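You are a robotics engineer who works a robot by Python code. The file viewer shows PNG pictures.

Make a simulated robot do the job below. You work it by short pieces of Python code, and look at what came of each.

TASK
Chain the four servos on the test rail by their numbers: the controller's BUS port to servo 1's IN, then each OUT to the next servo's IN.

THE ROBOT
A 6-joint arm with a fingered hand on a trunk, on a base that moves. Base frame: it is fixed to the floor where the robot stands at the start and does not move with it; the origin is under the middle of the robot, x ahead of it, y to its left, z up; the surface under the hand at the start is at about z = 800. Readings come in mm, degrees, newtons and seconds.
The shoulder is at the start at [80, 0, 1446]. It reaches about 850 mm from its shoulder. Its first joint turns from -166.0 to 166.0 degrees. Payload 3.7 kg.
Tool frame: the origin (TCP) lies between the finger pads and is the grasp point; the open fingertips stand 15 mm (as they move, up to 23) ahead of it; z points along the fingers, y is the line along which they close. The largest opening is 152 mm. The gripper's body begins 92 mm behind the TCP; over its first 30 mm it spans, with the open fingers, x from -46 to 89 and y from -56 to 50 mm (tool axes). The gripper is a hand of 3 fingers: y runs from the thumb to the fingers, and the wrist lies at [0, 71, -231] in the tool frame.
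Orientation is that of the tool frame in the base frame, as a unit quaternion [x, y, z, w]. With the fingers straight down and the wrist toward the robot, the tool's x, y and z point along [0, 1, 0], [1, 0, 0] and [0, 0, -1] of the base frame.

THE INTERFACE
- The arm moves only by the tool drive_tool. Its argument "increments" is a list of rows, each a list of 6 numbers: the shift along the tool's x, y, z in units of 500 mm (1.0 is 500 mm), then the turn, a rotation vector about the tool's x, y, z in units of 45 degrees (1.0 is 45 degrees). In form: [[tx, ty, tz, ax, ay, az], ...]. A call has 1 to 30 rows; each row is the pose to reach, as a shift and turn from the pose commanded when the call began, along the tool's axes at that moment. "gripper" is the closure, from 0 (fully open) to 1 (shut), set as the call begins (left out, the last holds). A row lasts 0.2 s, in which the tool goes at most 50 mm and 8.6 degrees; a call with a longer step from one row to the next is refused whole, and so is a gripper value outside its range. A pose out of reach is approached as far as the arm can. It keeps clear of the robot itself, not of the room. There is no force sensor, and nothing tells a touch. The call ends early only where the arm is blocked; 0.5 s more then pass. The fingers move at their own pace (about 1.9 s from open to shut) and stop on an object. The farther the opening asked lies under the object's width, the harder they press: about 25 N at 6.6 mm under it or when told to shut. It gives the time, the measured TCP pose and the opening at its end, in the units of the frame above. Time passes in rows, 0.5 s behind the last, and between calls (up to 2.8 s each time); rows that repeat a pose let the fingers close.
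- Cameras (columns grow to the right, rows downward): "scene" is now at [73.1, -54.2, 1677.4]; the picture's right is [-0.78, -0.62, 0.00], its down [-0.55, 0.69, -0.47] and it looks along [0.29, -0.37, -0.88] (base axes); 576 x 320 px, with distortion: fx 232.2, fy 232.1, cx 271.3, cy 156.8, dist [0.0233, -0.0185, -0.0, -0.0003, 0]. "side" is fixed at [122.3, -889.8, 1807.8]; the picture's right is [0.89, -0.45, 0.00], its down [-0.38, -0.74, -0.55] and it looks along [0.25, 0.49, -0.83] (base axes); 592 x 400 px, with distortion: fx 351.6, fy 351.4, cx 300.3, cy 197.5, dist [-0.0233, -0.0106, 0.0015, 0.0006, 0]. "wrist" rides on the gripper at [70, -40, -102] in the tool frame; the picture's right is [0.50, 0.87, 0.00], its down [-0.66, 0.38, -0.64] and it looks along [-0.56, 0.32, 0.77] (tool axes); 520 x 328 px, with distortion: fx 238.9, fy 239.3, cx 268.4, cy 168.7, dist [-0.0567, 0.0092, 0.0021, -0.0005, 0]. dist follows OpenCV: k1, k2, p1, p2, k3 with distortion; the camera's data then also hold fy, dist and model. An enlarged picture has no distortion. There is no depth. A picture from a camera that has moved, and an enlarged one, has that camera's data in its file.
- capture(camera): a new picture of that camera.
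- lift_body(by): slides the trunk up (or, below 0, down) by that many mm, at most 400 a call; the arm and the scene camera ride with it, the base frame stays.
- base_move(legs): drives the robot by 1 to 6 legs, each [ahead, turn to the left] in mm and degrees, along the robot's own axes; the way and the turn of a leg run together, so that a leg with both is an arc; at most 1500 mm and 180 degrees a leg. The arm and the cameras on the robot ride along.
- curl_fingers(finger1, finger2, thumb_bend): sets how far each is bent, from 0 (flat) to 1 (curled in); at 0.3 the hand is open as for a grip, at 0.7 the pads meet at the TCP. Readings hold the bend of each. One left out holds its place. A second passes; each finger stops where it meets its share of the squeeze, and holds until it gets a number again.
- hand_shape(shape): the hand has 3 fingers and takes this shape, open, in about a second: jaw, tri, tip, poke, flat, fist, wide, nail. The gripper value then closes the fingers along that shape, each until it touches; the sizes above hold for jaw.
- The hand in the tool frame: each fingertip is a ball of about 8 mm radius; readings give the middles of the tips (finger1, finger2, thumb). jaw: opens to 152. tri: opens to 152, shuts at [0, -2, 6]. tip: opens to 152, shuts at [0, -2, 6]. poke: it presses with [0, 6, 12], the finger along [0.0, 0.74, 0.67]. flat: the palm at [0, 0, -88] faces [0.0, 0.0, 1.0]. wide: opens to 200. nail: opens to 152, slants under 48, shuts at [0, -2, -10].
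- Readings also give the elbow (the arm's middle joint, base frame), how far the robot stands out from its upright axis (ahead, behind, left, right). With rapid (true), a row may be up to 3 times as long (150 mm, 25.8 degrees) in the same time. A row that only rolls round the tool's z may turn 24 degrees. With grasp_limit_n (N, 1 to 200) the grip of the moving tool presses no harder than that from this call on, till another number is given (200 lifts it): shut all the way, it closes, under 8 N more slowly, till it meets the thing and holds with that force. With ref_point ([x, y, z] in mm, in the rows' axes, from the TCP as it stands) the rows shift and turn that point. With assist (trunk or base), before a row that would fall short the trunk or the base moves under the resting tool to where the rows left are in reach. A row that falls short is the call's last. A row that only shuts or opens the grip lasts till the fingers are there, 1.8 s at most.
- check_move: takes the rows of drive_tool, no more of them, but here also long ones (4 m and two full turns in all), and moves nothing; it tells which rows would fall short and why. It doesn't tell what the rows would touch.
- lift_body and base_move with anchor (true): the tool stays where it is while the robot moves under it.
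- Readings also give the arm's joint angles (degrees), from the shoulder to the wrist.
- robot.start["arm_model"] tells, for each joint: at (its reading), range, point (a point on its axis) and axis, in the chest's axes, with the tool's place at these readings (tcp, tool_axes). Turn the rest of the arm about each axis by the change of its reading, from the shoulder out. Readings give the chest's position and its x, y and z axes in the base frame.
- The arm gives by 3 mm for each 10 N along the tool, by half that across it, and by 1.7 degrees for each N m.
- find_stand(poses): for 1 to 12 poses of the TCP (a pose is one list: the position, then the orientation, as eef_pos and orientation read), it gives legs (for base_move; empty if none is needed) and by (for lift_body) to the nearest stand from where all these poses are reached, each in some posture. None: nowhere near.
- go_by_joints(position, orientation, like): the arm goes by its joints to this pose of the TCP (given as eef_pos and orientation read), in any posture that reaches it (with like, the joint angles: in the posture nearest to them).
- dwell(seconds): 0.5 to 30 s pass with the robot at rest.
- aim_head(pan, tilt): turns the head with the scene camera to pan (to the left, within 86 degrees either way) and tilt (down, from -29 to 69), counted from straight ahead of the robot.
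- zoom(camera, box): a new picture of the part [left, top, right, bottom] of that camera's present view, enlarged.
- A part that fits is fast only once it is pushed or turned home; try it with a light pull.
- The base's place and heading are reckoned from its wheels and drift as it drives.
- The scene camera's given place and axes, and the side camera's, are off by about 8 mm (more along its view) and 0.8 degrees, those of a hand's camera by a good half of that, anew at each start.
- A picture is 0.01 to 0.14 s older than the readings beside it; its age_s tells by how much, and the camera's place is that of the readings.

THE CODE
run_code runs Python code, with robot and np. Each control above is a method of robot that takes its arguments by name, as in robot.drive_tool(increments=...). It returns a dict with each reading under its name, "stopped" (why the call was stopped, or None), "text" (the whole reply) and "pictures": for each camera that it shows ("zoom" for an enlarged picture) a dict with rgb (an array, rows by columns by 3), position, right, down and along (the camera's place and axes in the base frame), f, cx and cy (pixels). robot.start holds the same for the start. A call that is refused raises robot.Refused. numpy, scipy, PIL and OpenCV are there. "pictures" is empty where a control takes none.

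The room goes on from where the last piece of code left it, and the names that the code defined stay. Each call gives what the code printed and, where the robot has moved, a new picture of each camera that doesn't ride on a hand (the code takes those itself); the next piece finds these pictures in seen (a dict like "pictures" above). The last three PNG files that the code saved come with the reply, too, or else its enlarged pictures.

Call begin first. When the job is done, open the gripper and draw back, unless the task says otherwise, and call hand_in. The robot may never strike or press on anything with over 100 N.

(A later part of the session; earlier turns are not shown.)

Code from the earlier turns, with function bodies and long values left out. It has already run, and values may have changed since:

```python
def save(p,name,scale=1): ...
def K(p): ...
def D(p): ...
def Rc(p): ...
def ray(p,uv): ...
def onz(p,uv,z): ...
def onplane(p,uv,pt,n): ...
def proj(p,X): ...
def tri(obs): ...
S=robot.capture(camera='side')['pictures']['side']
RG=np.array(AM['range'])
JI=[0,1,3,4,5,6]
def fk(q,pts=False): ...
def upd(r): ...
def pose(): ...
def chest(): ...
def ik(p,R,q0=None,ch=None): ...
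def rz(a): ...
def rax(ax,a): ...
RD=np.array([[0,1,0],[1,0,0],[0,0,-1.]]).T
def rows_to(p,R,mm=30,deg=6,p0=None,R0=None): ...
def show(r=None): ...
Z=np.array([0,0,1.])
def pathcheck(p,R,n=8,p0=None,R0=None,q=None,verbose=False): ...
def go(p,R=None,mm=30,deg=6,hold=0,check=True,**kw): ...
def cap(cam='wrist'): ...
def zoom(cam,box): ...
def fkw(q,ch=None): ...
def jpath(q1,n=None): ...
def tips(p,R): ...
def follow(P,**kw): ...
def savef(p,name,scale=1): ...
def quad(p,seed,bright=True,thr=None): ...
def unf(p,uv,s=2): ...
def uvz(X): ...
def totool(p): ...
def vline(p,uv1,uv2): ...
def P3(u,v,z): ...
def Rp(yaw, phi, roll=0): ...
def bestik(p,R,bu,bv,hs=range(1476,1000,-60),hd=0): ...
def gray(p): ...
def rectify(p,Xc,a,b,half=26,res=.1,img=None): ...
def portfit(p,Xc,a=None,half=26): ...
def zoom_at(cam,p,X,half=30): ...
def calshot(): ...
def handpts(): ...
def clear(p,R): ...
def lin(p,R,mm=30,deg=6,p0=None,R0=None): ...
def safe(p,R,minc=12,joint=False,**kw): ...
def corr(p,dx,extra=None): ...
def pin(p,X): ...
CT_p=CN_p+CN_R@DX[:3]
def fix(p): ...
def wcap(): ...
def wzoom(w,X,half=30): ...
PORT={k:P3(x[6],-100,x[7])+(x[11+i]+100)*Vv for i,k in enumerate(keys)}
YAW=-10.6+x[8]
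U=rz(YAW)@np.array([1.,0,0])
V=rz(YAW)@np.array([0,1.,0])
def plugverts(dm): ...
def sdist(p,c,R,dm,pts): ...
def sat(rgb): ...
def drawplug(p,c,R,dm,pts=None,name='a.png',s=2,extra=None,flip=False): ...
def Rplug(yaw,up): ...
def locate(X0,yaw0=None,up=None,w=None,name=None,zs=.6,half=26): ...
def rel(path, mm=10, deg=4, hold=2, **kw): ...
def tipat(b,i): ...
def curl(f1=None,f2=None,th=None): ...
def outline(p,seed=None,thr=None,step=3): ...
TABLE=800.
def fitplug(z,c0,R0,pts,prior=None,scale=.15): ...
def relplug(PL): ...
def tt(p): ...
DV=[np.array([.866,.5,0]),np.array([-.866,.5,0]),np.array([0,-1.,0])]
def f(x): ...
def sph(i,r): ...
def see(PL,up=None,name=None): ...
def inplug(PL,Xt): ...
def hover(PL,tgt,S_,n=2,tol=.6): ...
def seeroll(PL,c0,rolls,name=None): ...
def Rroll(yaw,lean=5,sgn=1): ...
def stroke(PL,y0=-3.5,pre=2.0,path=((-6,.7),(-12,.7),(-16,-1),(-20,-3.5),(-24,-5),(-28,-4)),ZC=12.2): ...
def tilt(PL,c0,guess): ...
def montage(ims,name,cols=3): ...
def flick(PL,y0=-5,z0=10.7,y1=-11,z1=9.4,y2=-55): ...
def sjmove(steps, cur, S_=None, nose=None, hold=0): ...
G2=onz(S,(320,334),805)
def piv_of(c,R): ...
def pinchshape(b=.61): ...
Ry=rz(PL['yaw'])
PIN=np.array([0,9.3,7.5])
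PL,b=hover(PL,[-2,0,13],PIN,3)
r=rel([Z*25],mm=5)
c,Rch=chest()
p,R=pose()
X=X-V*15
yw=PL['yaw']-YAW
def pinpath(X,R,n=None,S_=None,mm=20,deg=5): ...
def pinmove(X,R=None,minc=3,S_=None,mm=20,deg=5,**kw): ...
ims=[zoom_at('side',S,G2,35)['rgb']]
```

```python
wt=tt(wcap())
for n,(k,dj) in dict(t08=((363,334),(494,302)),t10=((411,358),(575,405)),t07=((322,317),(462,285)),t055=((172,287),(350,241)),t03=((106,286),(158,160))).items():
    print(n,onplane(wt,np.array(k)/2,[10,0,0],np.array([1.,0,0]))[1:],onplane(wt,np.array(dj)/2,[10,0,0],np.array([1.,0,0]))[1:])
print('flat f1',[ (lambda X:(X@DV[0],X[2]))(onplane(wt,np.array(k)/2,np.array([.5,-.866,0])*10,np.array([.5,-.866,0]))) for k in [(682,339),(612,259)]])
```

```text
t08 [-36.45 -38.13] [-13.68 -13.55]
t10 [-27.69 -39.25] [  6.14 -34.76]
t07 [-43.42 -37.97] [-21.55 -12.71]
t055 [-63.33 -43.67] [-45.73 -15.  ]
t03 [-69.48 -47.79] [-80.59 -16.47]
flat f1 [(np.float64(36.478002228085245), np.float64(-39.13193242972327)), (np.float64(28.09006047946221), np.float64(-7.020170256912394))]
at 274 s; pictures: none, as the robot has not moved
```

```python
TAB=np.array([[-30,27.7,-39,-6,-35,-40],[-20,32,-38.5,4,-24,-24],[-9.6,36.5,-38,13.7,-13.5,-8.6],[0,40,-38,18,-12.5,0],[9,45,-38,23,-12.3,6.3],[37,63.3,-43.7,45.7,-15,6],[60,68,-46,63,-16,6],[84,69.5,-47.8,80.6,-16.5,6]])
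def fing(i,r):
    if r=='flat': a=[36.5,-39,28,-7,16];r=18.5
    else: a=[np.interp(r,TAB[:,0],TAB[:,k]) for k in range(1,6)]
    return np.array([DV[i]*36+[0,0,-96],DV[i]*a[0]+[0,0,a[1]],DV[i]*a[2]+[0,0,a[3]],DV[i]*r+[0,0,a[4]]])
def cloud(rs):
    P=[];rad=[];own=[]
    for i,r in enumerate(rs):
        J=fing(i,r)
        for k in range(3):
            for s_ in np.linspace(0,1,9 if k==0 else 6):
                P.append(J[k]+(J[k+1]-J[k])*s_);rad.append([12.5,11,10][k]);own.append(i*3+k)
    for X,r_ in [((72,-41,-108),22),((0,0,-115),50),((0,30,-180),42),((0,71,-231),50)]: P.append(X);rad.append(r_);own.append(9)
    return np.array(P,float),np.array(rad,float),np.array(own)
def vis(X,P,rad):
    d=X-CT_p;L=np.linalg.norm(d);d/=L;m=np.linalg.norm(P-[72,-41,-108],axis=1)>1;Q=P[m]-CT_p;t=np.clip(Q@d,0,L)
    return (np.linalg.norm(Q-t[:,None]*d,axis=1)-rad[m]).min()
def evalgrip(ia,ra,ip,r3,s,phi,verbose=False):
    A=fing(ia,ra)[3]
    for rp in np.arange(-9,60,.25):
        Pp=fing(ip,rp)[3]
        if np.linalg.norm(A-Pp)>26 and rp>0:break
    i3=3-ia-ip;rs=[0,0,0];rs[ia]=ra;rs[ip]=rp;rs[i3]=r3
    w=(A-Pp)/np.linalg.norm(A-Pp)
    if w[2]>0:w=-w
    e1=Z-w*w[2];e1/=np.linalg.norm(e1);e2=np.cross(w,e1);ph=np.radians(phi)
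    a=s*e2*np.cos(ph)+e1*np.sin(ph);t=-e1*np.cos(ph)+s*e2*np.sin(ph)
    c=(A+Pp)/2-5.5*t+4*a;P,rad,own=cloud(rs);Q=P-c;tipm=(own==ia*3+2)|(own==ip*3+2)
    pick=(Q@t+4.8-rad);tab=(Q@w+43.8-rad).min()
    lat=np.cross(w,a);side=np.sign(t@lat)   # +1: hand lies to the left of the plug
    lo=Q@w-rad<46;face=(11.85+3-Q@a-rad)[lo].min()
    plugd=np.linalg.norm(np.maximum(np.abs(np.stack([Q@a+15,Q@w,Q@t],1))-[27,6.9,4.8],0),axis=1)-rad
    nb=lambda off:(np.linalg.norm(np.maximum(np.abs(np.stack([Q@a+10,Q@w,Q@t-off],1))-[25,6.9,4.8],0),axis=1)-rad).min()
    tip=c+a*19.7;v=CT_p-tip;v/=np.linalg.norm(v)
    i,j=np.triu_indices(len(P),1);mm=(own[i]//3!=own[j]//3)&(own[i]<9)&(own[j]<9)&((own[i]//3==i3)|(own[j]//3==i3));sc=(np.linalg.norm(P[i]-P[j],axis=1)-rad[i]-rad[j])[mm].min()
    return dict(rs=rs,alpha=np.degrees(np.arcsin(-w[2])),side=side,pick_tip=pick[tipm].min(),pick=pick[~tipm].min(),tab=tab,face=face,plug=plugd[~tipm].min(),nb80=nb(80),nb34=nb(-34),vis=vis(tip,P,rad),visport=vis(tip+a*8,P,rad),view=np.array([-v@a,v@w,v@t]),self=sc,w=w,a=a,t=t,c=c)
rows=[]
for ia in range(3):
  for ip in range(3):
    if ia==ip:continue
    for ra in (-9,-4,1,'flat'):
      for r3 in (-25,40,84):
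        for s in (1,-1):
          for phi in (0,15,30,45):
            g=evalgrip(ia,ra,ip,r3,s,phi)
            if g['pick']>1 and g['pick_tip']>-3 and g['tab']>5 and g['face']>0 and g['plug']>0 and g['self']>-3: rows.append(((ia,ra,ip,r3,s,phi),g))
rows.sort(key=lambda r:-r[1]['vis'])
for k,g in rows[:45]: print(k,g['rs'],' '.join(f'{n}={g[n]:.0f}' for n in 'alpha side pick_tip pick tab face plug nb80 nb34 vis visport self'.split()),g['view'])
print(len(rows))
```

```text
(2, 'flat', 1, -25, 1, 45) [-25, np.float64(8.75), 'flat'] alpha=22 side=1 pick_tip=0 pick=2 tab=15 face=9 plug=6 nb80=15 nb34=25 vis=12 visport=18 self=6 [ 0.45 -0.04  0.89]
(0, 'flat', 1, -25, -1, 45) ['flat', np.float64(8.75), -25] alpha=22 side=-1 pick_tip=0 pick=2 tab=14 face=9 plug=6 nb80=15 nb34=25 vis=12 visport=17 self=6 [ 0.47 -0.06  0.88]
(2, 'flat', 0, -25, 1, 45) [np.float64(8.75), -25, 'flat'] alpha=22 side=1 pick_tip=0 pick=3 tab=20 face=9 plug=10 nb80=9 nb34=25 vis=10 visport=14 self=6 [0.33 0.24 0.91]
(0, 'flat', 2, -25, -1, 45) ['flat', -25, np.float64(8.75)] alpha=22 side=-1 pick_tip=0 pick=3 tab=20 face=9 plug=10 nb80=9 nb34=25 vis=10 visport=14 self=6 [0.35 0.21 0.91]
(1, 'flat', 2, -25, -1, 45) [-25, 'flat', np.float64(8.75)] alpha=22 side=-1 pick_tip=0 pick=2 tab=20 face=9 plug=6 nb80=15 nb34=25 vis=8 visport=14 self=6 [0.35 0.77 0.53]
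(1, 'flat', 0, -25, 1, 45) [np.float64(8.75), 'flat', -25] alpha=22 side=1 pick_tip=0 pick=2 tab=20 face=9 plug=6 nb80=15 nb34=25 vis=7 visport=13 self=6 [0.36 0.78 0.51]
(2, 'flat', 1, -25, -1, 45) [-25, np.float64(8.75), 'flat'] alpha=22 side=-1 pick_tip=0 pick=3 tab=15 face=9 plug=10 nb80=9 nb34=25 vis=2 visport=2 self=6 [ 0.95 -0.04  0.31]
(2, 'flat', 1, -25, -1, 30) [-25, np.float64(8.75), 'flat'] alpha=22 side=-1 pick_tip=0 pick=15 tab=15 face=1 plug=13 nb80=-10 nb34=25 vis=2 visport=1 self=6 [ 0.86 -0.04  0.51]
(0, 'flat', 1, -25, 1, 45) ['flat', np.float64(8.75), -25] alpha=22 side=1 pick_tip=0 pick=3 tab=14 face=9 plug=10 nb80=9 nb34=25 vis=1 visport=1 self=6 [ 0.94 -0.05  0.33]
(0, 'flat', 1, -25, 1, 30) ['flat', np.float64(8.75), -25] alpha=22 side=1 pick_tip=0 pick=15 tab=14 face=1 plug=13 nb80=-10 nb34=25 vis=1 visport=-0 self=6 [ 0.85 -0.05  0.53]
(1, 'flat', 0, -25, -1, 45) [np.float64(8.75), 'flat', -25] alpha=22 side=-1 pick_tip=0 pick=3 tab=20 face=9 plug=10 nb80=9 nb34=25 vis=-2 visport=1 self=6 [0.61 0.75 0.23]
(1, 'flat', 2, -25, 1, 45) [-25, 'flat', np.float64(8.75)] alpha=22 side=1 pick_tip=0 pick=3 tab=20 face=9 plug=10 nb80=9 nb34=25 vis=-2 visport=1 self=6 [0.63 0.74 0.22]
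(2, 'flat', 0, -25, -1, 45) [np.float64(8.75), -25, 'flat'] alpha=22 side=-1 pick_tip=0 pick=2 tab=20 face=9 plug=6 nb80=15 nb34=25 vis=-3 visport=-4 self=6 [0.96 0.22 0.19]
(0, 'flat', 2, -25, 1, 45) ['flat', -25, np.float64(8.75)] alpha=22 side=1 pick_tip=0 pick=2 tab=20 face=9 plug=6 nb80=15 nb34=25 vis=-3 visport=-4 self=6 [0.96 0.2  0.2 ]
(1, 'flat', 0, -25, -1, 30) [np.float64(8.75), 'flat', -25] alpha=22 side=-1 pick_tip=0 pick=15 tab=20 face=1 plug=13 nb80=-10 nb34=25 vis=-4 visport=-3 self=6 [0.55 0.76 0.35]
(1, 'flat', 2, -25, 1, 30) [-25, 'flat', np.float64(8.75)] alpha=22 side=1 pick_tip=0 pick=15 tab=20 face=1 plug=13 nb80=-10 nb34=25 vis=-5 visport=-3 self=6 [0.57 0.75 0.34]
16
at 274 s; pictures: none, as the robot has not moved
```

```python
rows=[]
for ia in range(3):
  for ip in range(3):
    if ia==ip:continue
    for ra in (-9,-4,1):
      for r3 in (-28,30,45,84):
        for s in (1,-1):
          for phi in (0,10,20,30,45):
            g=evalgrip(ia,ra,ip,r3,s,phi);sc=min(g['pick']+1,g['pick_tip']+6,g['tab']-3,g['face']+2,g['plug']+3,g['self']+5,g['nb80']+6);rows.append((sc,(ia,ra,ip,r3,s,phi),g))
rows.sort(key=lambda r:-min(r[0],2)*3-min(r[2]['vis'],6))
for sc,k,g in rows[:28]: print(k,[float(r) for r in g['rs']],' '.join(f'{n}={g[n]:.0f}' for n in 'alpha side pick_tip pick tab face plug nb80 nb34 vis visport self'.split()),g['view'])
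```

```text
(0, -4, 2, -28, 1, 45) [-4.0, -28.0, 26.0] alpha=22 side=1 pick_tip=0 pick=3 tab=8 face=-3 plug=7 nb80=13 nb34=25 vis=3 visport=7 self=2 [0.37 0.05 0.93]
(2, -4, 0, -28, -1, 45) [26.0, -28.0, -4.0] alpha=22 side=-1 pick_tip=0 pick=3 tab=8 face=-3 plug=7 nb80=13 nb34=25 vis=3 visport=6 self=2 [0.39 0.03 0.92]
(2, -4, 1, -28, 1, 45) [-28.0, 26.0, -4.0] alpha=22 side=1 pick_tip=0 pick=3 tab=8 face=-3 plug=7 nb80=13 nb34=25 vis=-0 visport=2 self=2 [0.39 0.84 0.39]
(0, -4, 1, -28, -1, 45) [-4.0, 26.0, -28.0] alpha=22 side=-1 pick_tip=0 pick=3 tab=8 face=-3 plug=7 nb80=13 nb34=25 vis=-1 visport=2 self=2 [0.37 0.83 0.41]
(1, -4, 0, -28, 1, 45) [26.0, -4.0, -28.0] alpha=22 side=1 pick_tip=0 pick=3 tab=8 face=-3 plug=7 nb80=13 nb34=25 vis=-1 visport=-1 self=2 [0.97 0.14 0.19]
(1, -4, 2, -28, -1, 45) [-28.0, -4.0, 26.0] alpha=22 side=-1 pick_tip=0 pick=3 tab=8 face=-3 plug=7 nb80=13 nb34=25 vis=-1 visport=-2 self=2 [0.97 0.17 0.17]
(2, -4, 1, -28, -1, 30) [-28.0, 26.0, -4.0] alpha=22 side=-1 pick_tip=-4 pick=-5 tab=8 face=3 plug=6 nb80=-7 nb34=24 vis=5 visport=5 self=2 [0.44 0.83 0.34]
(2, -4, 1, 84, -1, 30) [84.0, 26.0, -4.0] alpha=22 side=-1 pick_tip=-4 pick=-5 tab=8 face=9 plug=6 nb80=-7 nb34=24 vis=5 visport=11 self=37 [0.44 0.83 0.34]
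(0, -4, 1, -28, 1, 30) [-4.0, 26.0, -28.0] alpha=22 side=1 pick_tip=-4 pick=-5 tab=8 face=3 plug=6 nb80=-7 nb34=24 vis=4 visport=6 self=2 [0.46 0.82 0.33]
(0, -4, 1, 84, 1, 30) [-4.0, 26.0, 84.0] alpha=22 side=1 pick_tip=-4 pick=-5 tab=8 face=9 plug=6 nb80=-7 nb34=24 vis=4 visport=10 self=37 [0.46 0.82 0.33]
(1, 1, 0, -28, -1, 45) [25.0, 1.0, -28.0] alpha=12 side=-1 pick_tip=-2 pick=-3 tab=-2 face=9 plug=4 nb80=7 nb34=25 vis=13 visport=19 self=4 [ 0.38 -0.06  0.92]
(0, 1, 1, -28, 1, 20) [1.0, 25.0, -28.0] alpha=12 side=1 pick_tip=0 pick=5 tab=-2 face=-6 plug=8 nb80=-9 nb34=25 vis=7 visport=6 self=4 [0.34 0.75 0.56]
(2, 1, 0, -28, -1, 45) [25.0, -28.0, 1.0] alpha=12 side=-1 pick_tip=0 pick=5 tab=-2 face=5 plug=10 nb80=8 nb34=25 vis=7 visport=10 self=4 [ 0.37 -0.03  0.93]
(2, 1, 1, -28, -1, 30) [-28.0, 25.0, 1.0] alpha=12 side=-1 pick_tip=0 pick=1 tab=-2 face=2 plug=7 nb80=-7 nb34=25 vis=6 visport=8 self=4 [0.4  0.74 0.53]
(0, 1, 2, -28, 1, 45) [1.0, -28.0, 25.0] alpha=12 side=1 pick_tip=0 pick=5 tab=-2 face=5 plug=10 nb80=8 nb34=25 vis=7 visport=10 self=4 [ 0.36 -0.01  0.93]
(1, 1, 2, -28, 1, 45) [-28.0, 1.0, 25.0] alpha=12 side=1 pick_tip=-2 pick=-3 tab=-2 face=9 plug=4 nb80=7 nb34=25 vis=14 visport=19 self=4 [ 0.36 -0.04  0.93]
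(0, 1, 1, -28, 1, 30) [1.0, 25.0, -28.0] alpha=12 side=1 pick_tip=0 pick=1 tab=-2 face=2 plug=7 nb80=-7 nb34=25 vis=6 visport=9 self=4 [0.43 0.74 0.52]
(1, 1, 0, -28, -1, 30) [25.0, 1.0, -28.0] alpha=12 side=-1 pick_tip=0 pick=1 tab=-2 face=-7 plug=7 nb80=-7 nb34=25 vis=16 visport=22 self=4 [ 0.15 -0.07  0.99]
(2, -4, 0, 84, 1, 30) [26.0, 84.0, -4.0] alpha=22 side=1 pick_tip=-4 pick=-5 tab=8 face=9 plug=6 nb80=-7 nb34=24 vis=4 visport=5 self=37 [0.9  0.02 0.45]
(0, -4, 2, 84, -1, 30) [-4.0, 84.0, 26.0] alpha=22 side=-1 pick_tip=-4 pick=-5 tab=8 face=9 plug=6 nb80=-7 nb34=24 vis=3 visport=4 self=37 [0.9  0.04 0.43]
(1, 1, 2, -28, 1, 30) [-28.0, 1.0, 25.0] alpha=12 side=1 pick_tip=0 pick=1 tab=-2 face=-7 plug=7 nb80=-7 nb34=25 vis=16 visport=23 self=4 [ 0.13 -0.04  0.99]
(2, -4, 0, -28, 1, 30) [26.0, -28.0, -4.0] alpha=22 side=1 pick_tip=-4 pick=-5 tab=8 face=3 plug=6 nb80=-7 nb34=24 vis=1 visport=2 self=2 [0.9  0.02 0.45]
(2, 1, 1, -28, -1, 45) [-28.0, 25.0, 1.0] alpha=12 side=-1 pick_tip=-2 pick=-3 tab=-2 face=9 plug=4 nb80=7 nb34=25 vis=3 visport=9 self=4 [0.52 0.73 0.45]
(1, 1, 2, -28, -1, 30) [-28.0, 1.0, 25.0] alpha=12 side=-1 pick_tip=0 pick=16 tab=-2 face=-6 plug=13 nb80=-6 nb34=25 vis=3 visport=4 self=4 [ 0.91 -0.04  0.42]
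(1, 1, 0, -28, 1, 30) [25.0, 1.0, -28.0] alpha=12 side=1 pick_tip=0 pick=16 tab=-2 face=-6 plug=13 nb80=-6 nb34=25 vis=3 visport=4 self=4 [ 0.9  -0.06  0.43]
(0, 1, 1, -28, 1, 45) [1.0, 25.0, -28.0] alpha=12 side=1 pick_tip=-2 pick=-3 tab=-2 face=9 plug=4 nb80=7 nb34=25 vis=3 visport=8 self=4 [0.53 0.73 0.43]
(2, -9, 0, -28, 1, 20) [25.0, -28.0, -9.0] alpha=33 side=1 pick_tip=-5 pick=-6 tab=20 face=2 plug=1 nb80=-10 nb34=21 vis=4 visport=3 self=0 [0.79 0.08 0.61]
(0, -9, 2, -28, -1, 20) [-9.0, -28.0, 25.0] alpha=33 side=-1 pick_tip=-5 pick=-6 tab=20 face=2 plug=1 nb80=-10 nb34=21 vis=3 visport=4 self=0 [0.8  0.09 0.59]
at 274 s; pictures: none, as the robot has not moved
```

```python
pinmove(X,Rp(yw,25,0));X2=X.copy();X2[2]=TABLE+20;pinmove(X2)
r=rel([-Z*7.5],mm=2);show();print(r['fingertips'])
r=curl(.6,.6);rel([Z*20]);PL=locate(X2-Z*15,PL['yaw'],False);rel([Z*60],mm=20)
r=upd(robot.hand_shape(shape='flat'));r=upd(robot.dwell(seconds=2));print(r['fingertips'],r['bend'])
for g in (.5,1.0,0):
    r=upd(robot.drive_tool(increments=[[0]*6]*8,gripper=g));print(g,r['fingertips'],r['bend'],r['opening'])
r=curl(th=.95);print(r['fingertips'],r['bend']);r=upd(robot.dwell(seconds=1));print(r['fingertips'],r['bend'])
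r=curl(f2=.6);print(r['fingertips'],r['bend']);r=upd(robot.dwell(seconds=1));print(r['fingertips'],r['bend'])
save(wcap(),'a.png',2)
```

```text
t 279.0 pos [354.5, -203.8, 814.3] q [0.036, 0.975, 0.218, 0.01] open 37.5 J [41.4, 13.6, 0.0, 62.0, -12.7, -67.0, -123.0] chest [0.3, 0.8, 1475.1]
[[8.2, 3.7, 4.6], [-5.3, 4.8, 5.8], [0.2, 29.6, -39.9]]
plug [ 417.14 -108.27  804.67] yaw(table) 82.4 flat cost [(np.float64(0.02), False)] 44
[[16.2, 9.0, 14.2], [-15.1, 9.3, 15.9], [0.0, 34.5, -10.9]] [0.61, 0.6, 0.77]
0.5 [[16.2, 9.0, 14.2], [-15.1, 9.3, 15.9], [0.0, 34.5, -10.9]] [0.61, 0.6, 0.77] 147.9
1.0 [[16.2, 9.0, 14.2], [-15.1, 9.3, 15.9], [0.0, 34.5, -10.9]] [0.61, 0.6, 0.77] 147.9
0 [[16.2, 9.0, 14.2], [-15.1, 9.3, 15.9], [0.0, 34.5, -10.9]] [0.61, 0.6, 0.77] 147.9
[[16.2, 9.0, 14.2], [-15.1, 9.3, 15.9], [0.4, 22.2, -17.2]] [0.61, 0.6, 0.98]
[[16.2, 9.0, 14.2], [-15.1, 9.3, 15.9], [1.1, 27.3, -30.9]] [0.61, 0.6, 0.95]
[[16.2, 9.0, 14.2], [-34.8, 19.9, 14.9], [1.1, 27.3, -30.9]] [0.61, 0.51, 0.96]
[[16.2, 9.0, 14.2], [-25.5, 15.2, 8.2], [1.1, 27.3, -30.9]] [0.61, 0.58, 0.96]
at 305 s; pictures: scene, side, a.png
```

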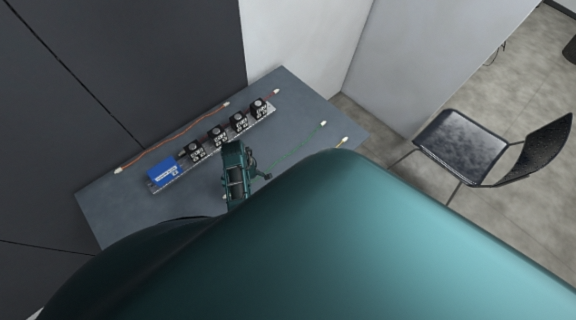

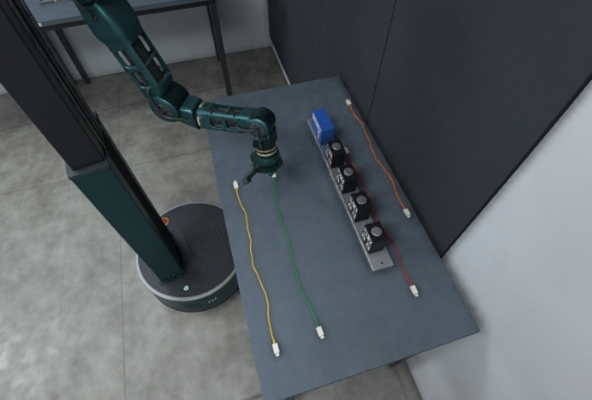

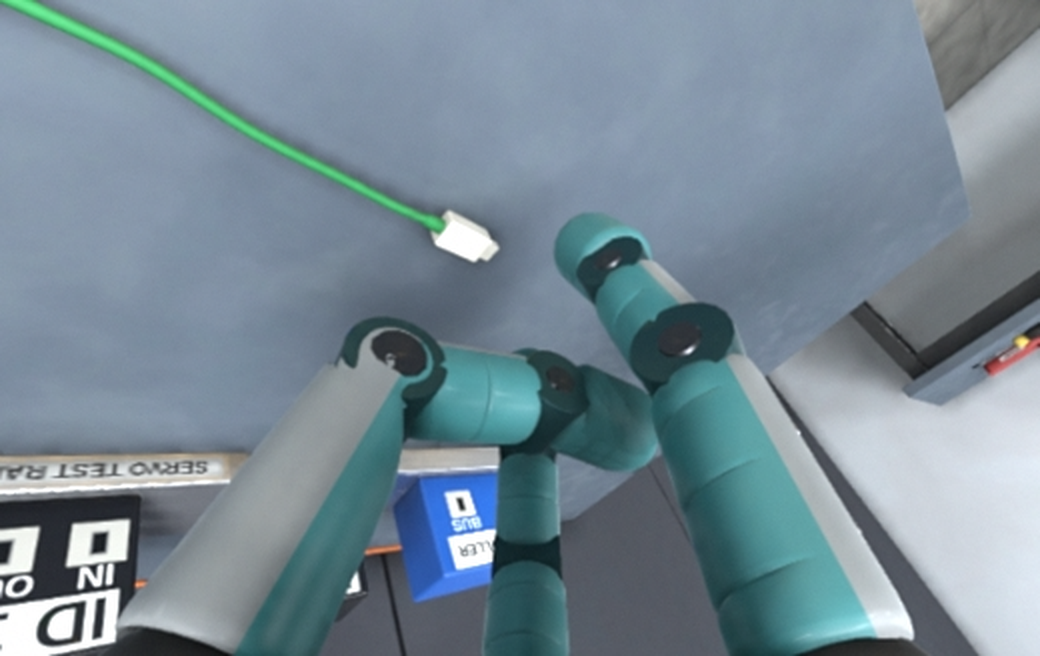

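```python
upd(robot.hand_shape(shape='jaw'));r=upd(robot.dwell(seconds=3));print(r['fingertips'])
PL=locate(PL['c'],PL['yaw'],False);Ry=rz(PL['yaw'])
SJT=DV[2]*85+[0,0,6.5]
def Rthumb(yaw,lean,sgn=-1):  # sgn -1: plug rolls to the left of its nose
    return rz(yaw)@rax([1,0,0],sgn*lean)@rz(90*sgn)@RD
print(Ry.T@Rthumb(PL['yaw'],0)@DV[2])
c,Rch=chest()
for h in (1475,1440,1400,1360,1320,1280):
    q=[0,30,0,50,0,-100,0];out=[]
    for le in (0,5,10,20,40,60,80):
        R=Rthumb(PL['yaw'],le);q,e=ik(PL['c']+Z*12-R@SJT,R,q,(np.r_[c[:2],h],Rch));out.append((round(e),int(q[3]),int(q[5])))
    print(h,out)
print([clear(PL['c']+Z*12-Rthumb(PL['yaw'],le)@SJT,Rthumb(PL['yaw'],le)) for le in (0,5,80)])
```

```text
[[73.0, 41.7, 5.7], [-73.5, 41.8, 5.4], [-0.7, -84.2, 6.6]]
plug [ 417.06 -106.92  804.74] yaw(table) 82.6 flat cost [(np.float64(0.03), False)] 132
[-0.  1.  0.]
1475 [(38, 13, -88), (22, 13, -87), (6, 13, -85), (0, 53, -98), (0, 83, -88), (0, 93, -65), (0, 85, -36)]
1440 [(23, 13, -94), (7, 13, -93), (0, 38, -103), (0, 65, -107), (0, 91, -96), (0, 101, -72), (0, 96, -42)]
1400 [(7, 13, -101), (0, 37, -111), (2, 52, -114), (5, 74, -114), (0, 100, -105), (0, 110, -81), (0, 106, -50)]
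1360 [(4, 27, -114), (18, 32, -114), (32, 40, -114), (33, 82, -114), (0, 107, -113), (0, 118, -90), (0, 115, -58)]
1320 [(19, 15, -114), (35, 17, -114), (51, 20, -114), (59, 92, -114), (18, 113, -114), (0, 125, -99), (0, 124, -66)]
1280 [(28, 2, -113), (44, 2, -112), (60, 2, -111), (92, 2, -109), (160, 2, -106), (218, 2, -89), (198, 2, -70)]
[array([  7.64,  54.55, 201.26]), array([  7.71,  56.41, 222.37]), array([  8.51, 166.24, 371.46])]
at 309 s; pictures: scene, side, 755_zoom.png
```

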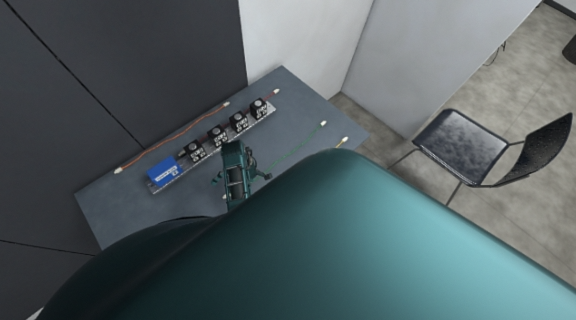

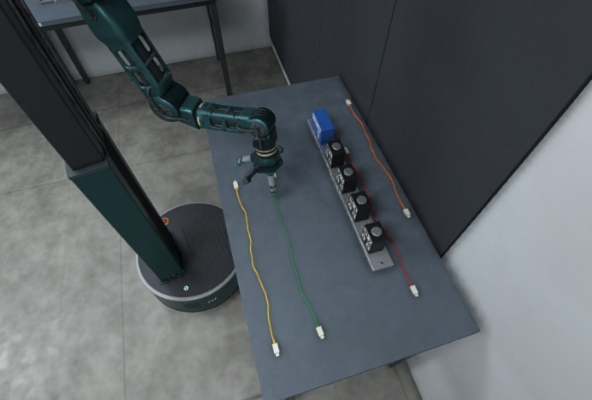

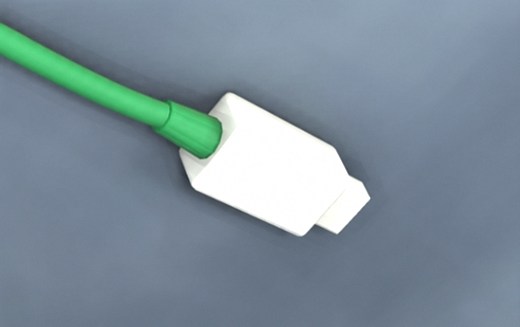

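```python
def Rthumb(yaw,lean,sgn=-1,psi=0): return rz(yaw)@rax([1,0,0],sgn*lean)@rz(90*sgn+psi)@RD
for psi in (-45,-30,30,45):
  for h in (1475,1440,1400):
    q=[0,30,0,50,0,-100,-psi];out=[]
    for le in (2,10,20,40,60,80):
        R=Rthumb(PL['yaw'],le,-1,psi);q,e=ik(PL['c']+Z*12-R@SJT,R,q,(np.r_[c[:2],h],Rch));out.append((round(e),int(q[3]),int(q[5])))
    print(psi,h,out,[round(clear(PL['c']+Z*12-Rthumb(PL['yaw'],le,-1,psi)@SJT,Rthumb(PL['yaw'],le,-1,psi))[0]) for le in (2,40,60,80)])
```

```text
-45 1475 [(25, 13, -87), (3, 13, -85), (0, 50, -96), (0, 72, -89), (0, 75, -77), (0, 59, -70)] [8, 8, 8, 8]
-45 1440 [(10, 13, -93), (0, 41, -103), (0, 62, -105), (0, 82, -97), (0, 85, -84), (0, 73, -75)] [8, 8, 8, 8]
-45 1400 [(0, 33, -109), (0, 56, -114), (0, 73, -114), (0, 91, -104), (0, 95, -90), (0, 86, -80)] [8, 8, 8, 8]
-30 1475 [(31, 13, -87), (7, 13, -85), (0, 50, -97), (0, 77, -90), (0, 83, -74), (0, 73, -61)] [8, 8, 8, 8]
-30 1440 [(16, 13, -93), (0, 36, -102), (0, 62, -106), (0, 86, -98), (0, 93, -81), (0, 84, -67)] [8, 8, 8, 8]
-30 1400 [(0, 13, -100), (1, 52, -114), (3, 72, -114), (0, 94, -106), (0, 102, -88), (0, 95, -72)] [8, 8, 8, 8]
30 1475 [(18, 13, -86), (0, 33, -92), (0, 61, -96), (0, 85, -83), (0, 91, -57), (0, 81, -26)] [8, 8, 9, 9]
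30 1440 [(3, 13, -92), (0, 51, -104), (0, 71, -104), (0, 94, -90), (0, 100, -64), (0, 92, -32)] [8, 8, 9, 9]
30 1400 [(0, 43, -111), (0, 64, -114), (0, 81, -112), (0, 102, -98), (0, 110, -72), (0, 103, -39)] [8, 8, 9, 9]
45 1475 [(7, 13, -84), (0, 45, -94), (0, 65, -93), (0, 84, -79), (0, 86, -56), (0, 73, -39)] [8, 8, 9, -5]
45 1440 [(0, 37, -100), (0, 59, -103), (0, 75, -101), (0, 93, -86), (0, 96, -62), (0, 85, -42)] [8, 8, 9, -5]
45 1400 [(0, 54, -112), (0, 70, -112), (0, 85, -108), (0, 102, -93), (0, 106, -69), (0, 96, -46)] [8, 8, 9, -5]
at 309 s; pictures: none, as the robot has not moved
```

```python
upd(robot.lift_body(by=-45,anchor=True));show()
R=Rthumb(PL['yaw'],3,-1,45);safe(PL['c']+Ry@[0,0,45]-R@SJT,R,minc=3);safe(PL['c']+Ry@[0,0,26]-R@SJT,R,minc=3)
PL,b=hover(PL,[0,.5,18],SJT,3);Ry=rz(PL['yaw']);see(PL,name='a.png')
for dz in [b[2]-14,1,1,1,1]:
    r=rel([-Z*dz],hold=1);P2=see(PL);tp,tR=P2['tool'];print(dz,inplug(P2,SJT),round(P2['cost'],2),P2['n'],Ry.T@(tp+tR@SJT-PL['c']),r['fingertips'][2])
see(PL,name='b.png');show()
```

```text
t 309.8 pos [352.8, -202.5, 895.9] q [0.036, 0.975, 0.217, 0.01] open 150.8 J [41.4, 10.3, 0.0, 94.2, -11.8, -95.2, -129.0] chest [0.7, -1.4, 1432.1]
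hover [-0.26  0.32 19.3 ] 1.08
5.304038081643398 [ 3.14  0.9  19.96] 1.75 86 [ 0.14  0.42 13.79] [-0.7, -84.2, 6.6]
1 [ 2.27  2.01 17.41] 1.92 90 [-1.15  1.71 13.35] [-0.7, -84.2, 6.6]
1 [ 0.    1.33 13.14] 1.75 67 [-1.07  1.55 13.28] [0.1, -83.3, 7.3]
1 [ 2.54  1.53 17.44] 1.64 78 [-0.57  0.81 11.57] [0.3, -85.7, 4.5]
1 [ 0.34  1.08 12.98] 1.68 63 [-0.84  0.69 12.45] [0.4, -84.8, 6.5]
t 317.7 pos [466.0, -138.4, 826.8] q [0.518, 0.855, 0.005, 0.023] open 151.9 J [13.3, 30.9, 0.0, 45.1, -25.9, -104.2, -40.2] chest [-1.1, -0.1, 1430.6]
at 318 s; pictures: scene, side, a.png, b.png
```

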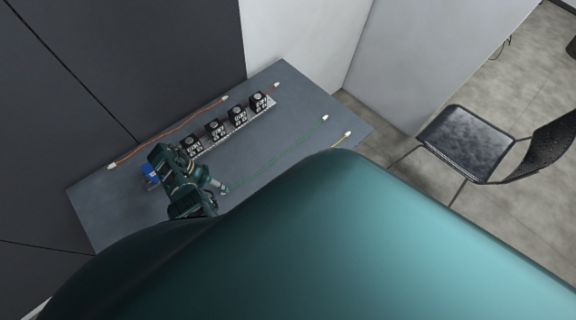

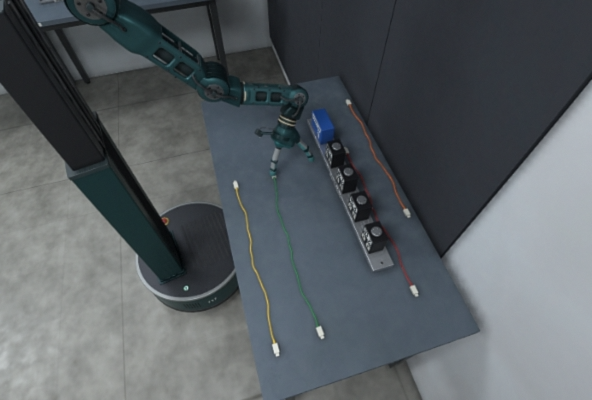

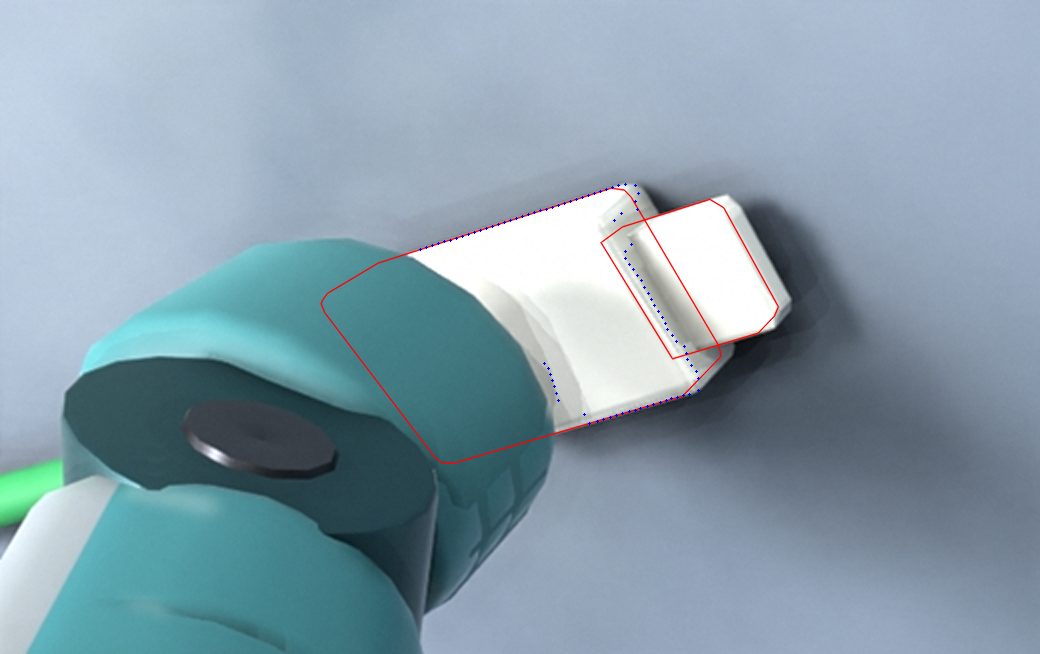

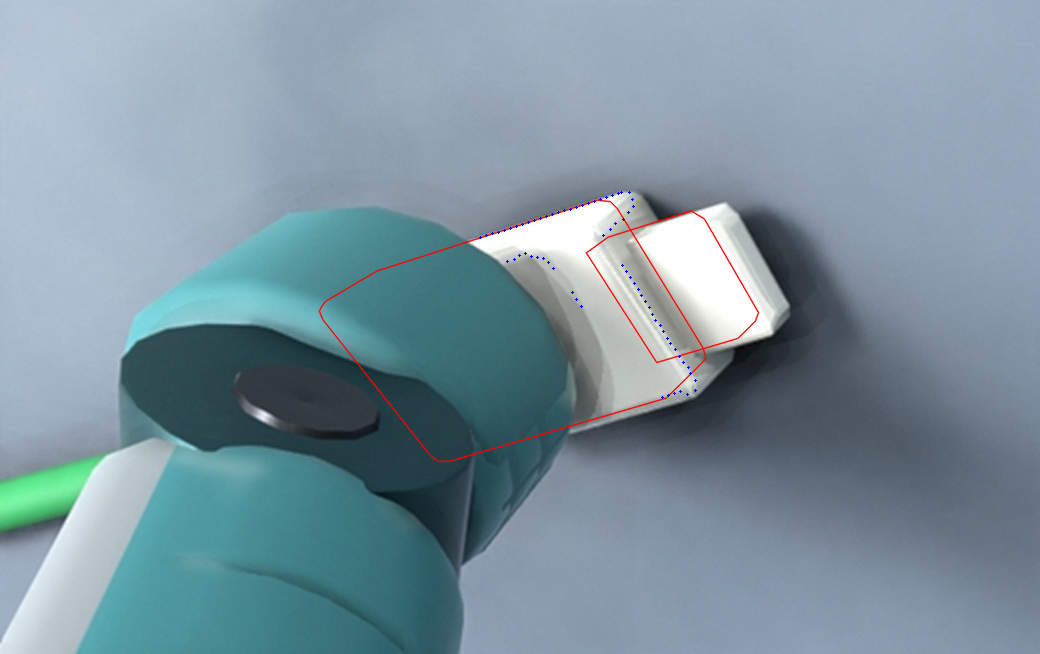

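```python
def arc(th,dd=5.6,hh=16.5,pre=2.0,lead=1.2,sgn=-1):
    t=np.radians(th);return (-sgn*(6.4-dd*np.cos(t)+hh*np.sin(t)+lead*min(1,th/8)), -4.3+dd*np.sin(t)+hh*np.cos(t)-pre, sgn*th)
ims=[];cur=(0.8,10.0,0)
for ths in [[10,20,30],[40],[50],[58],[66],[72]]:
    st=[arc(t) for t in ths];r=sjmove(st,cur,SJT);cur=st[-1];tp,tR=pose()
    print(ths[-1],np.array(cur),Ry.T@(tp+tR@SJT-PL['c']),r['fingertips'][2],clear(tp,tR)[0].round(1))
    ims+=[zoom('wrist',[50,45,160,115])['rgb'],zoom_at('side',S,PL['c']+Ry@[0,5,5],25)['rgb']]
montage(ims[1::2],'a.png',3);montage(ims[0::2],'b.png',3)
```

```text
30 [ 11.    10.79 -30.  ] [-0.25 11.07 11.26] [0.4, -84.8, 6.5] 6.7
40 [ 13.92   9.94 -40.  ] [-1.06 14.86  9.55] [0.0, -83.4, 5.8] 6.4
50 [ 16.64   8.6  -50.  ] [-0.82 15.56  8.13] [-0.7, -84.5, 6.2] 4.5
58 [ 18.63   7.19 -58.  ] [-1.9  18.09  6.42] [-0.7, -84.5, 6.2] 2.9
66 [ 20.4    5.53 -66.  ] [-0.1  19.55  5.41] [0.4, -83.8, 6.0] 1.7
72 [ 21.56   4.12 -72.  ] [-1.94 21.15  3.8 ] [0.8, -83.4, 5.2] -3.7
at 327 s; pictures: scene, side, a.png, b.png
```

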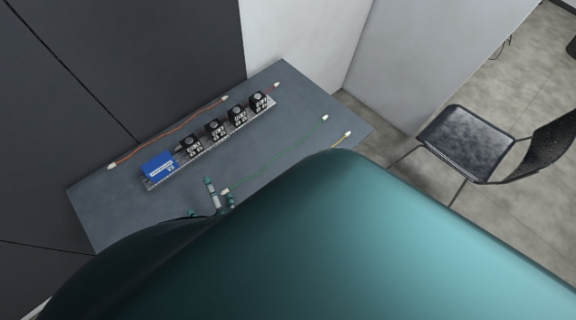

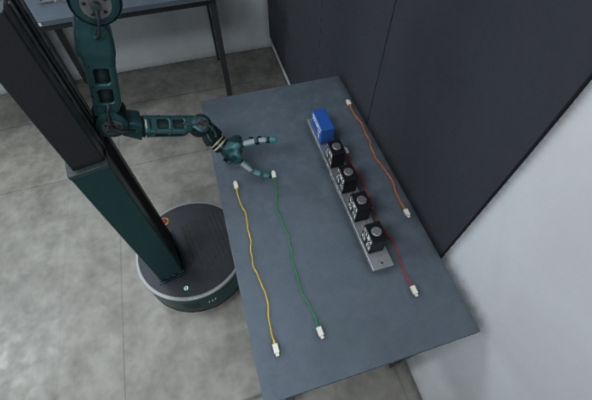

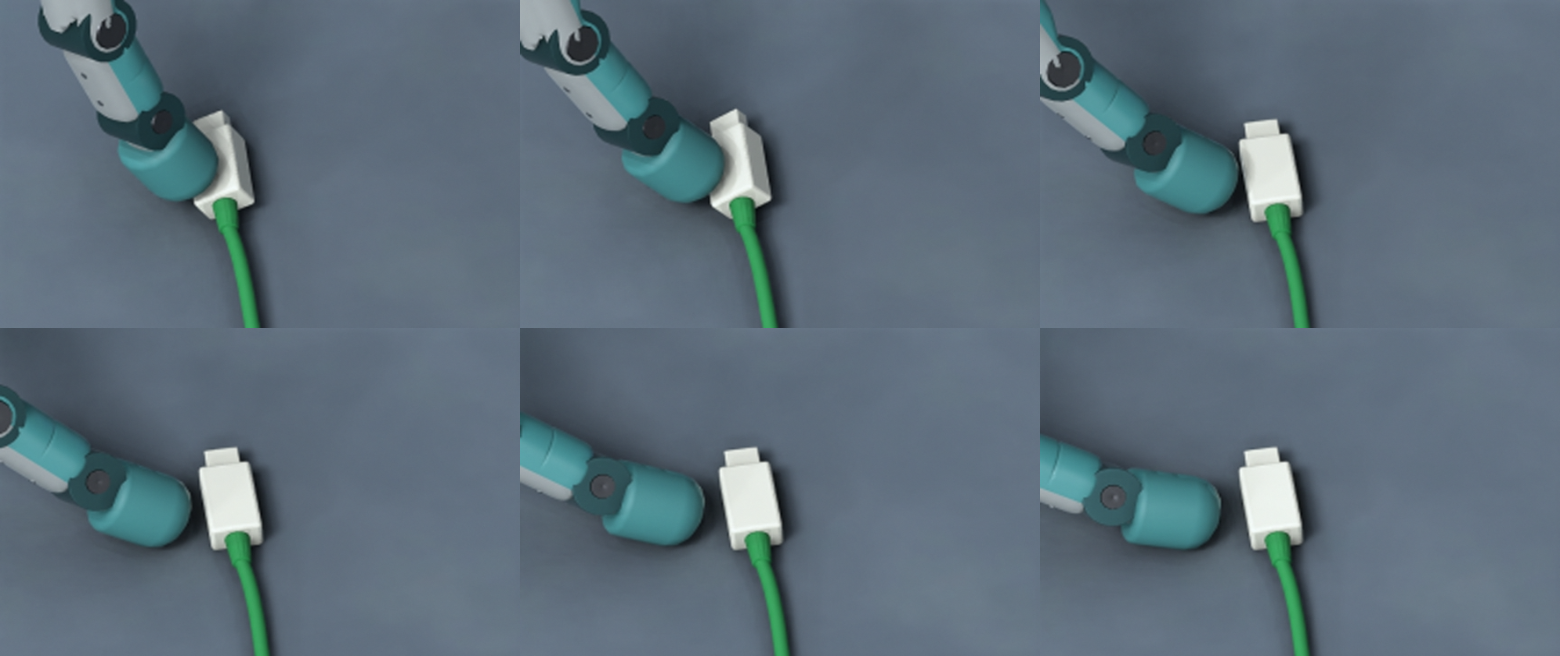

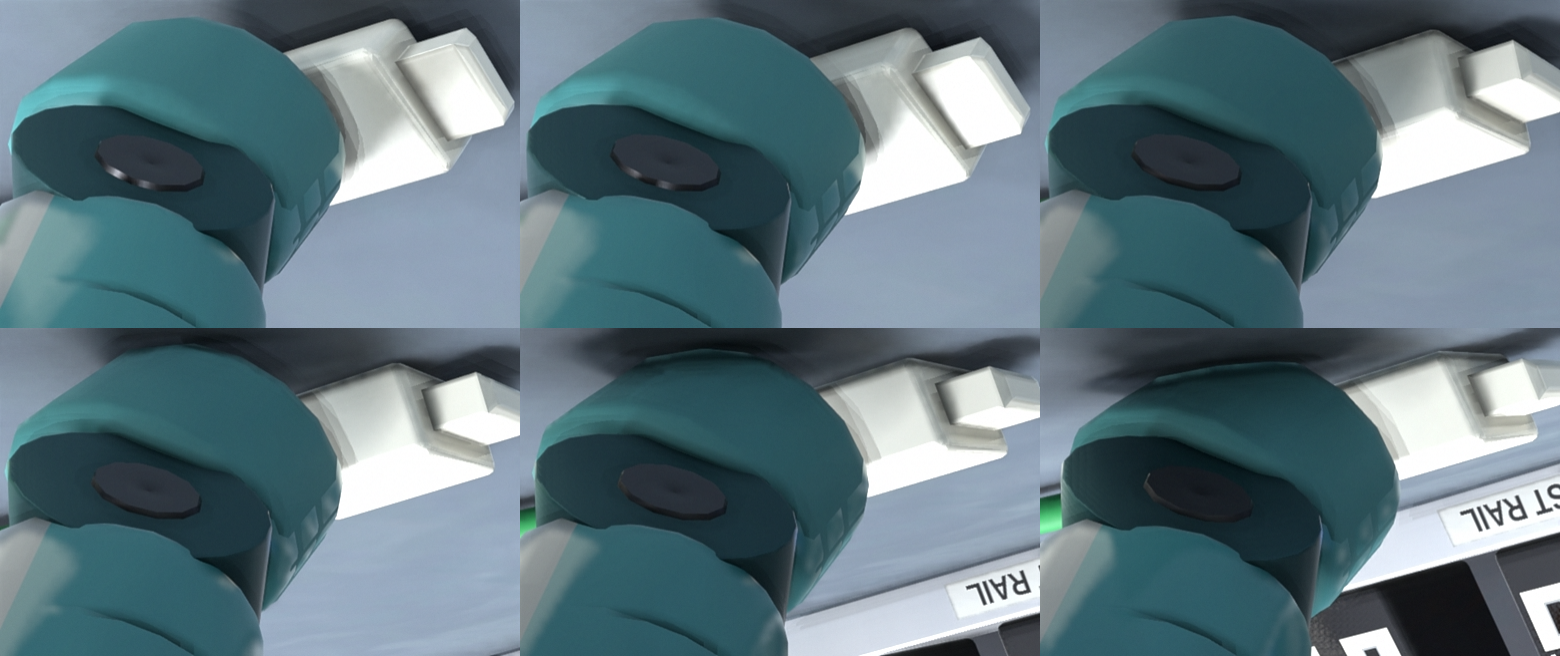

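```python
rel([Z*40],mm=15)
def tipdepth(i,r,down):
    J=fing(i,r);ax=J[3]-J[2];ax/=np.linalg.norm(ax);la=np.cross(Z,DV[i]);do=np.cross(la,ax);do*=np.sign(do@DV[i]+do[2]*.5)
    return max(8,8*ax@down+8*do@down+4.6*abs(la@down))
_fing=fing
def fing(i,r):
    if r=='fold': return np.array([[0,-36,-96],[0,-4,-45],[0,20,-25],[0,35,-11.]])
    return _fing(i,r)
for ia,ip in [(0,1),(1,0),(0,2),(1,2)]:
  for r3 in ([-28,'fold',84] if ip!=2 else [-22,'flat',84]):
    for s in (1,-1):
      for phi in (30,45,55,65):
        g=evalgrip(ia,'flat',ip,r3,s,phi);d=[tipdepth(i,g['rs'][i],-g['t']) for i in (ia,ip)]
        if g['pick']>-2 and g['face']>-2 and g['self']>-6 and g['tab']>3: print((ia,ip,r3,s,phi),np.round(d,1),' '.join(f'{n}={g[n]:.0f}' for n in 'alpha side pick_tip pick tab face plug nb80 vis visport self'.split()),g['view'])
```

```text
(0, 1, -28, 1, 30) [ 8.  11.6] alpha=22 side=1 pick_tip=0 pick=15 tab=14 face=1 plug=13 nb80=-10 vis=1 visport=-0 self=7 [ 0.85 -0.05  0.53]
(0, 1, -28, 1, 45) [ 8.  10.2] alpha=22 side=1 pick_tip=0 pick=4 tab=14 face=9 plug=10 nb80=9 vis=1 visport=1 self=7 [ 0.94 -0.05  0.33]
(0, 1, -28, -1, 30) [10.4 10.6] alpha=22 side=-1 pick_tip=0 pick=6 tab=14 face=-2 plug=10 nb80=1 vis=15 visport=21 self=7 [ 0.25 -0.06  0.97]
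(0, 1, -28, -1, 45) [10.2  9.9] alpha=22 side=-1 pick_tip=0 pick=2 tab=14 face=9 plug=6 nb80=15 vis=12 visport=17 self=7 [ 0.47 -0.06  0.88]
(0, 1, 'fold', 1, 45) [ 8.  10.2] alpha=22 side=1 pick_tip=0 pick=15 tab=14 face=4 plug=10 nb80=9 vis=1 visport=1 self=3 [ 0.94 -0.05  0.33]
(0, 1, 'fold', 1, 55) [8.  8.9] alpha=22 side=1 pick_tip=0 pick=14 tab=14 face=9 plug=7 nb80=21 vis=2 visport=1 self=3 [ 0.98 -0.05  0.19]
(0, 1, 'fold', -1, 30) [10.4 10.6] alpha=22 side=-1 pick_tip=0 pick=4 tab=14 face=9 plug=-5 nb80=1 vis=15 visport=21 self=3 [ 0.25 -0.06  0.97]
(1, 0, -28, 1, 30) [10.4 10.6] alpha=22 side=1 pick_tip=0 pick=6 tab=20 face=-2 plug=10 nb80=1 vis=10 visport=17 self=7 [0.24 0.79 0.56]
(1, 0, -28, 1, 45) [10.2  9.9] alpha=22 side=1 pick_tip=0 pick=2 tab=20 face=9 plug=6 nb80=15 vis=7 visport=13 self=7 [0.36 0.78 0.51]
(1, 0, -28, -1, 30) [ 8.  11.6] alpha=22 side=-1 pick_tip=0 pick=15 tab=20 face=1 plug=13 nb80=-10 vis=-4 visport=-3 self=7 [0.55 0.76 0.35]
(1, 0, -28, -1, 45) [ 8.  10.2] alpha=22 side=-1 pick_tip=0 pick=4 tab=20 face=9 plug=10 nb80=9 vis=-2 visport=1 self=7 [0.61 0.75 0.23]
(1, 0, 'fold', 1, 30) [10.4 10.6] alpha=22 side=1 pick_tip=0 pick=4 tab=20 face=9 plug=-5 nb80=1 vis=10 visport=17 self=3 [0.24 0.79 0.56]
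(1, 0, 'fold', -1, 45) [ 8.  10.2] alpha=22 side=-1 pick_tip=0 pick=15 tab=20 face=4 plug=10 nb80=9 vis=-2 visport=1 self=3 [0.61 0.75 0.23]
(1, 0, 'fold', -1, 55) [8.  8.9] alpha=22 side=-1 pick_tip=0 pick=7 tab=20 face=9 plug=7 nb80=21 vis=-1 visport=3 self=3 [0.64 0.75 0.15]
(0, 2, -22, 1, 45) [10.2  9.9] alpha=22 side=1 pick_tip=0 pick=2 tab=20 face=9 plug=6 nb80=15 vis=-3 visport=-4 self=4 [0.96 0.2  0.2 ]
(0, 2, -22, -1, 45) [ 8.  10.2] alpha=22 side=-1 pick_tip=0 pick=1 tab=20 face=9 plug=10 nb80=9 vis=11 visport=15 self=4 [0.35 0.21 0.91]
(1, 2, -22, 1, 30) [ 8.  11.6] alpha=22 side=1 pick_tip=0 pick=15 tab=20 face=1 plug=13 nb80=-10 vis=-5 visport=-3 self=4 [0.57 0.75 0.34]
(1, 2, -22, 1, 45) [ 8.  10.2] alpha=22 side=1 pick_tip=0 pick=1 tab=20 face=9 plug=10 nb80=9 vis=-2 visport=1 self=4 [0.63 0.74 0.22]
(1, 2, -22, -1, 45) [10.2  9.9] alpha=22 side=-1 pick_tip=0 pick=2 tab=20 face=9 plug=6 nb80=15 vis=8 visport=14 self=4 [0.35 0.77 0.53]
at 327 s; pictures: scene, side
```

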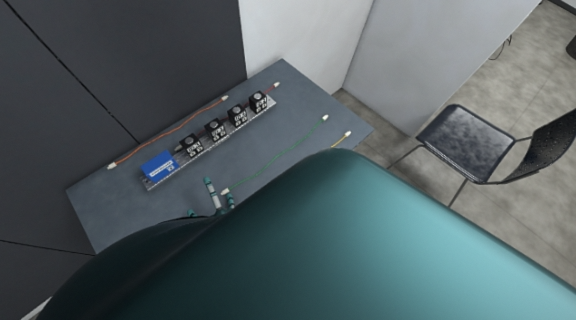

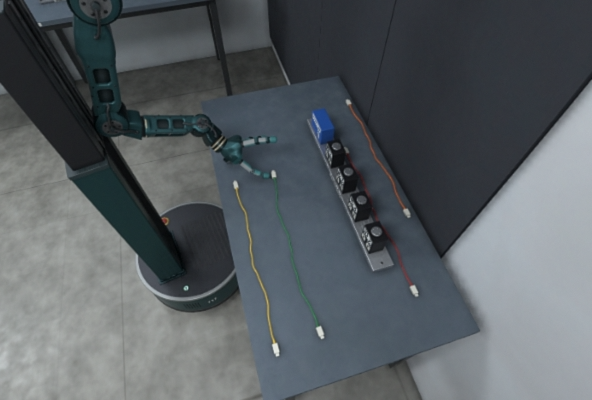

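```python
def mkG(phi):
    g=evalgrip(1,'flat',0,'fold',-1,phi);return np.stack([g['a'],np.cross(g['t'],g['a']),g['t']],1),g
G,g=mkG(55);print(G,g['w'],g['c'],g['rs'])
def Rpick(yaw,G_=None): return rz(yaw)@(G if G_ is None else G_).T
def Rins(G_=None): return rz(YAW)@rax([1,0,0],90)@(G if G_ is None else G_).T
print('insert tool axes (u,v,z)',uvz(Rins().T),'w up',Rins()@g['w'])
def reach(p,R,bu,bv,hs=range(1476,1000,-40),hd=0):
    out=[]
    for h in hs:
        ch=(P3(bu,bv,h),rz(YAW+hd));best=None
        for q0 in ([0,20,0,70,0,-80,0],[0,20,0,70,-50,-70,-80],[0,20,0,70,50,-70,30]):
            q,e=ik(p,R,q0,ch);m=min((q-RG[:,0])[JI].min(),(RG[:,1]-q)[JI].min(),q[3]-25)
            if e<.5 and m>3: best=q;break
        if best is not None: out.append((h,best))
    return out
GC=g['c']
for bu,bv in [(0,0),(0,-280),(80,-280)]:
    for v in (0,-230,-475):
        o=reach(P3(603,v,844)-Rins()@GC,Rins(),bu,bv);print(bu,bv,'port v',v,[h for h,q in o],o[len(o)//2][1] if o else None)
for yaw in (-135,-90,-45,0,45,90,135,180):
    R=Rpick(YAW+yaw);o=reach(P3(420,0,805)-R@GC,R,0,0);print('pick yaw',yaw,[h for h,q in o],o[len(o)//2][1] if o else None)
```

```text
[[ 0.42  0.91 -0.05]
 [ 0.5  -0.19  0.85]
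 [ 0.76 -0.38 -0.53]] [ 0.91 -0.19 -0.38] [-2.28  4.15 17.01] [np.float64(8.75), 'flat', 'fold']
insert tool axes (u,v,z) [[ 0.42  0.05  0.91]
 [ 0.5  -0.85 -0.19]
 [ 0.76  0.53 -0.38]] w up [0. 0. 1.]
0 0 port v 0 [1356, 1316, 1276, 1236, 1196, 1156, 1116, 1076, 1036] [  26.91   20.66    0.     85.32   83.56 -103.75   37.35]
0 0 port v -230 [] None
0 0 port v -475 [] None
0 -280 port v 0 [1356, 1316, 1276, 1236, 1196, 1156, 1116, 1076, 1036] [-14.03  14.99   0.    94.01  69.68 -66.36  49.  ]
0 -280 port v -230 [1356, 1316, 1276, 1236, 1196, 1156, 1116, 1076, 1036] [ 20.42  17.23   0.    90.65  82.17 -97.82  40.05]
0 -280 port v -475 [] None
80 -280 port v 0 [1436, 1396, 1356, 1316, 1276, 1236, 1196, 1156, 1116, 1076, 1036] [-17.69   1.15   0.   103.42  70.06 -61.55  45.73]
80 -280 port v -230 [1436, 1396, 1356, 1316, 1276, 1236, 1196, 1156, 1116, 1076, 1036] [  25.41    3.91    0.    100.13   82.77 -102.08   35.55]
80 -280 port v -475 [] None
pick yaw -135 [1276] [  -5.58   41.04    0.     45.86   -2.01 -104.91  164.82]
pick yaw -90 [1356, 1316] [ -19.93   27.57    0.     61.96  -11.08 -103.95  133.06]
pick yaw -45 [1476, 1436, 1396, 1356, 1316] [-29.98   7.76   0.    74.49 -17.19 -88.17 100.87]
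pick yaw 0 [1476, 1436, 1396, 1356, 1316, 1276, 1236] [-24.11 -15.66   0.   107.78 -15.3  -82.39  49.3 ]
pick yaw 45 [1476, 1436, 1396, 1356, 1316, 1276, 1236] [ 16.   -19.82   0.   110.82   8.62 -75.06 -37.61]
pick yaw 90 [1476, 1436, 1396, 1356, 1316, 1276] [ 30.87   0.14   0.    92.65  18.09 -91.95 -95.67]
pick yaw 135 [1396, 1356, 1316, 1276] [  23.26   22.09    0.     71.11   15.15 -103.39 -131.61]
pick yaw 180 [1316, 1276] [   9.59   38.33    0.     51.14    7.43 -106.03 -164.13]
at 327 s; pictures: none, as the robot has not moved
```

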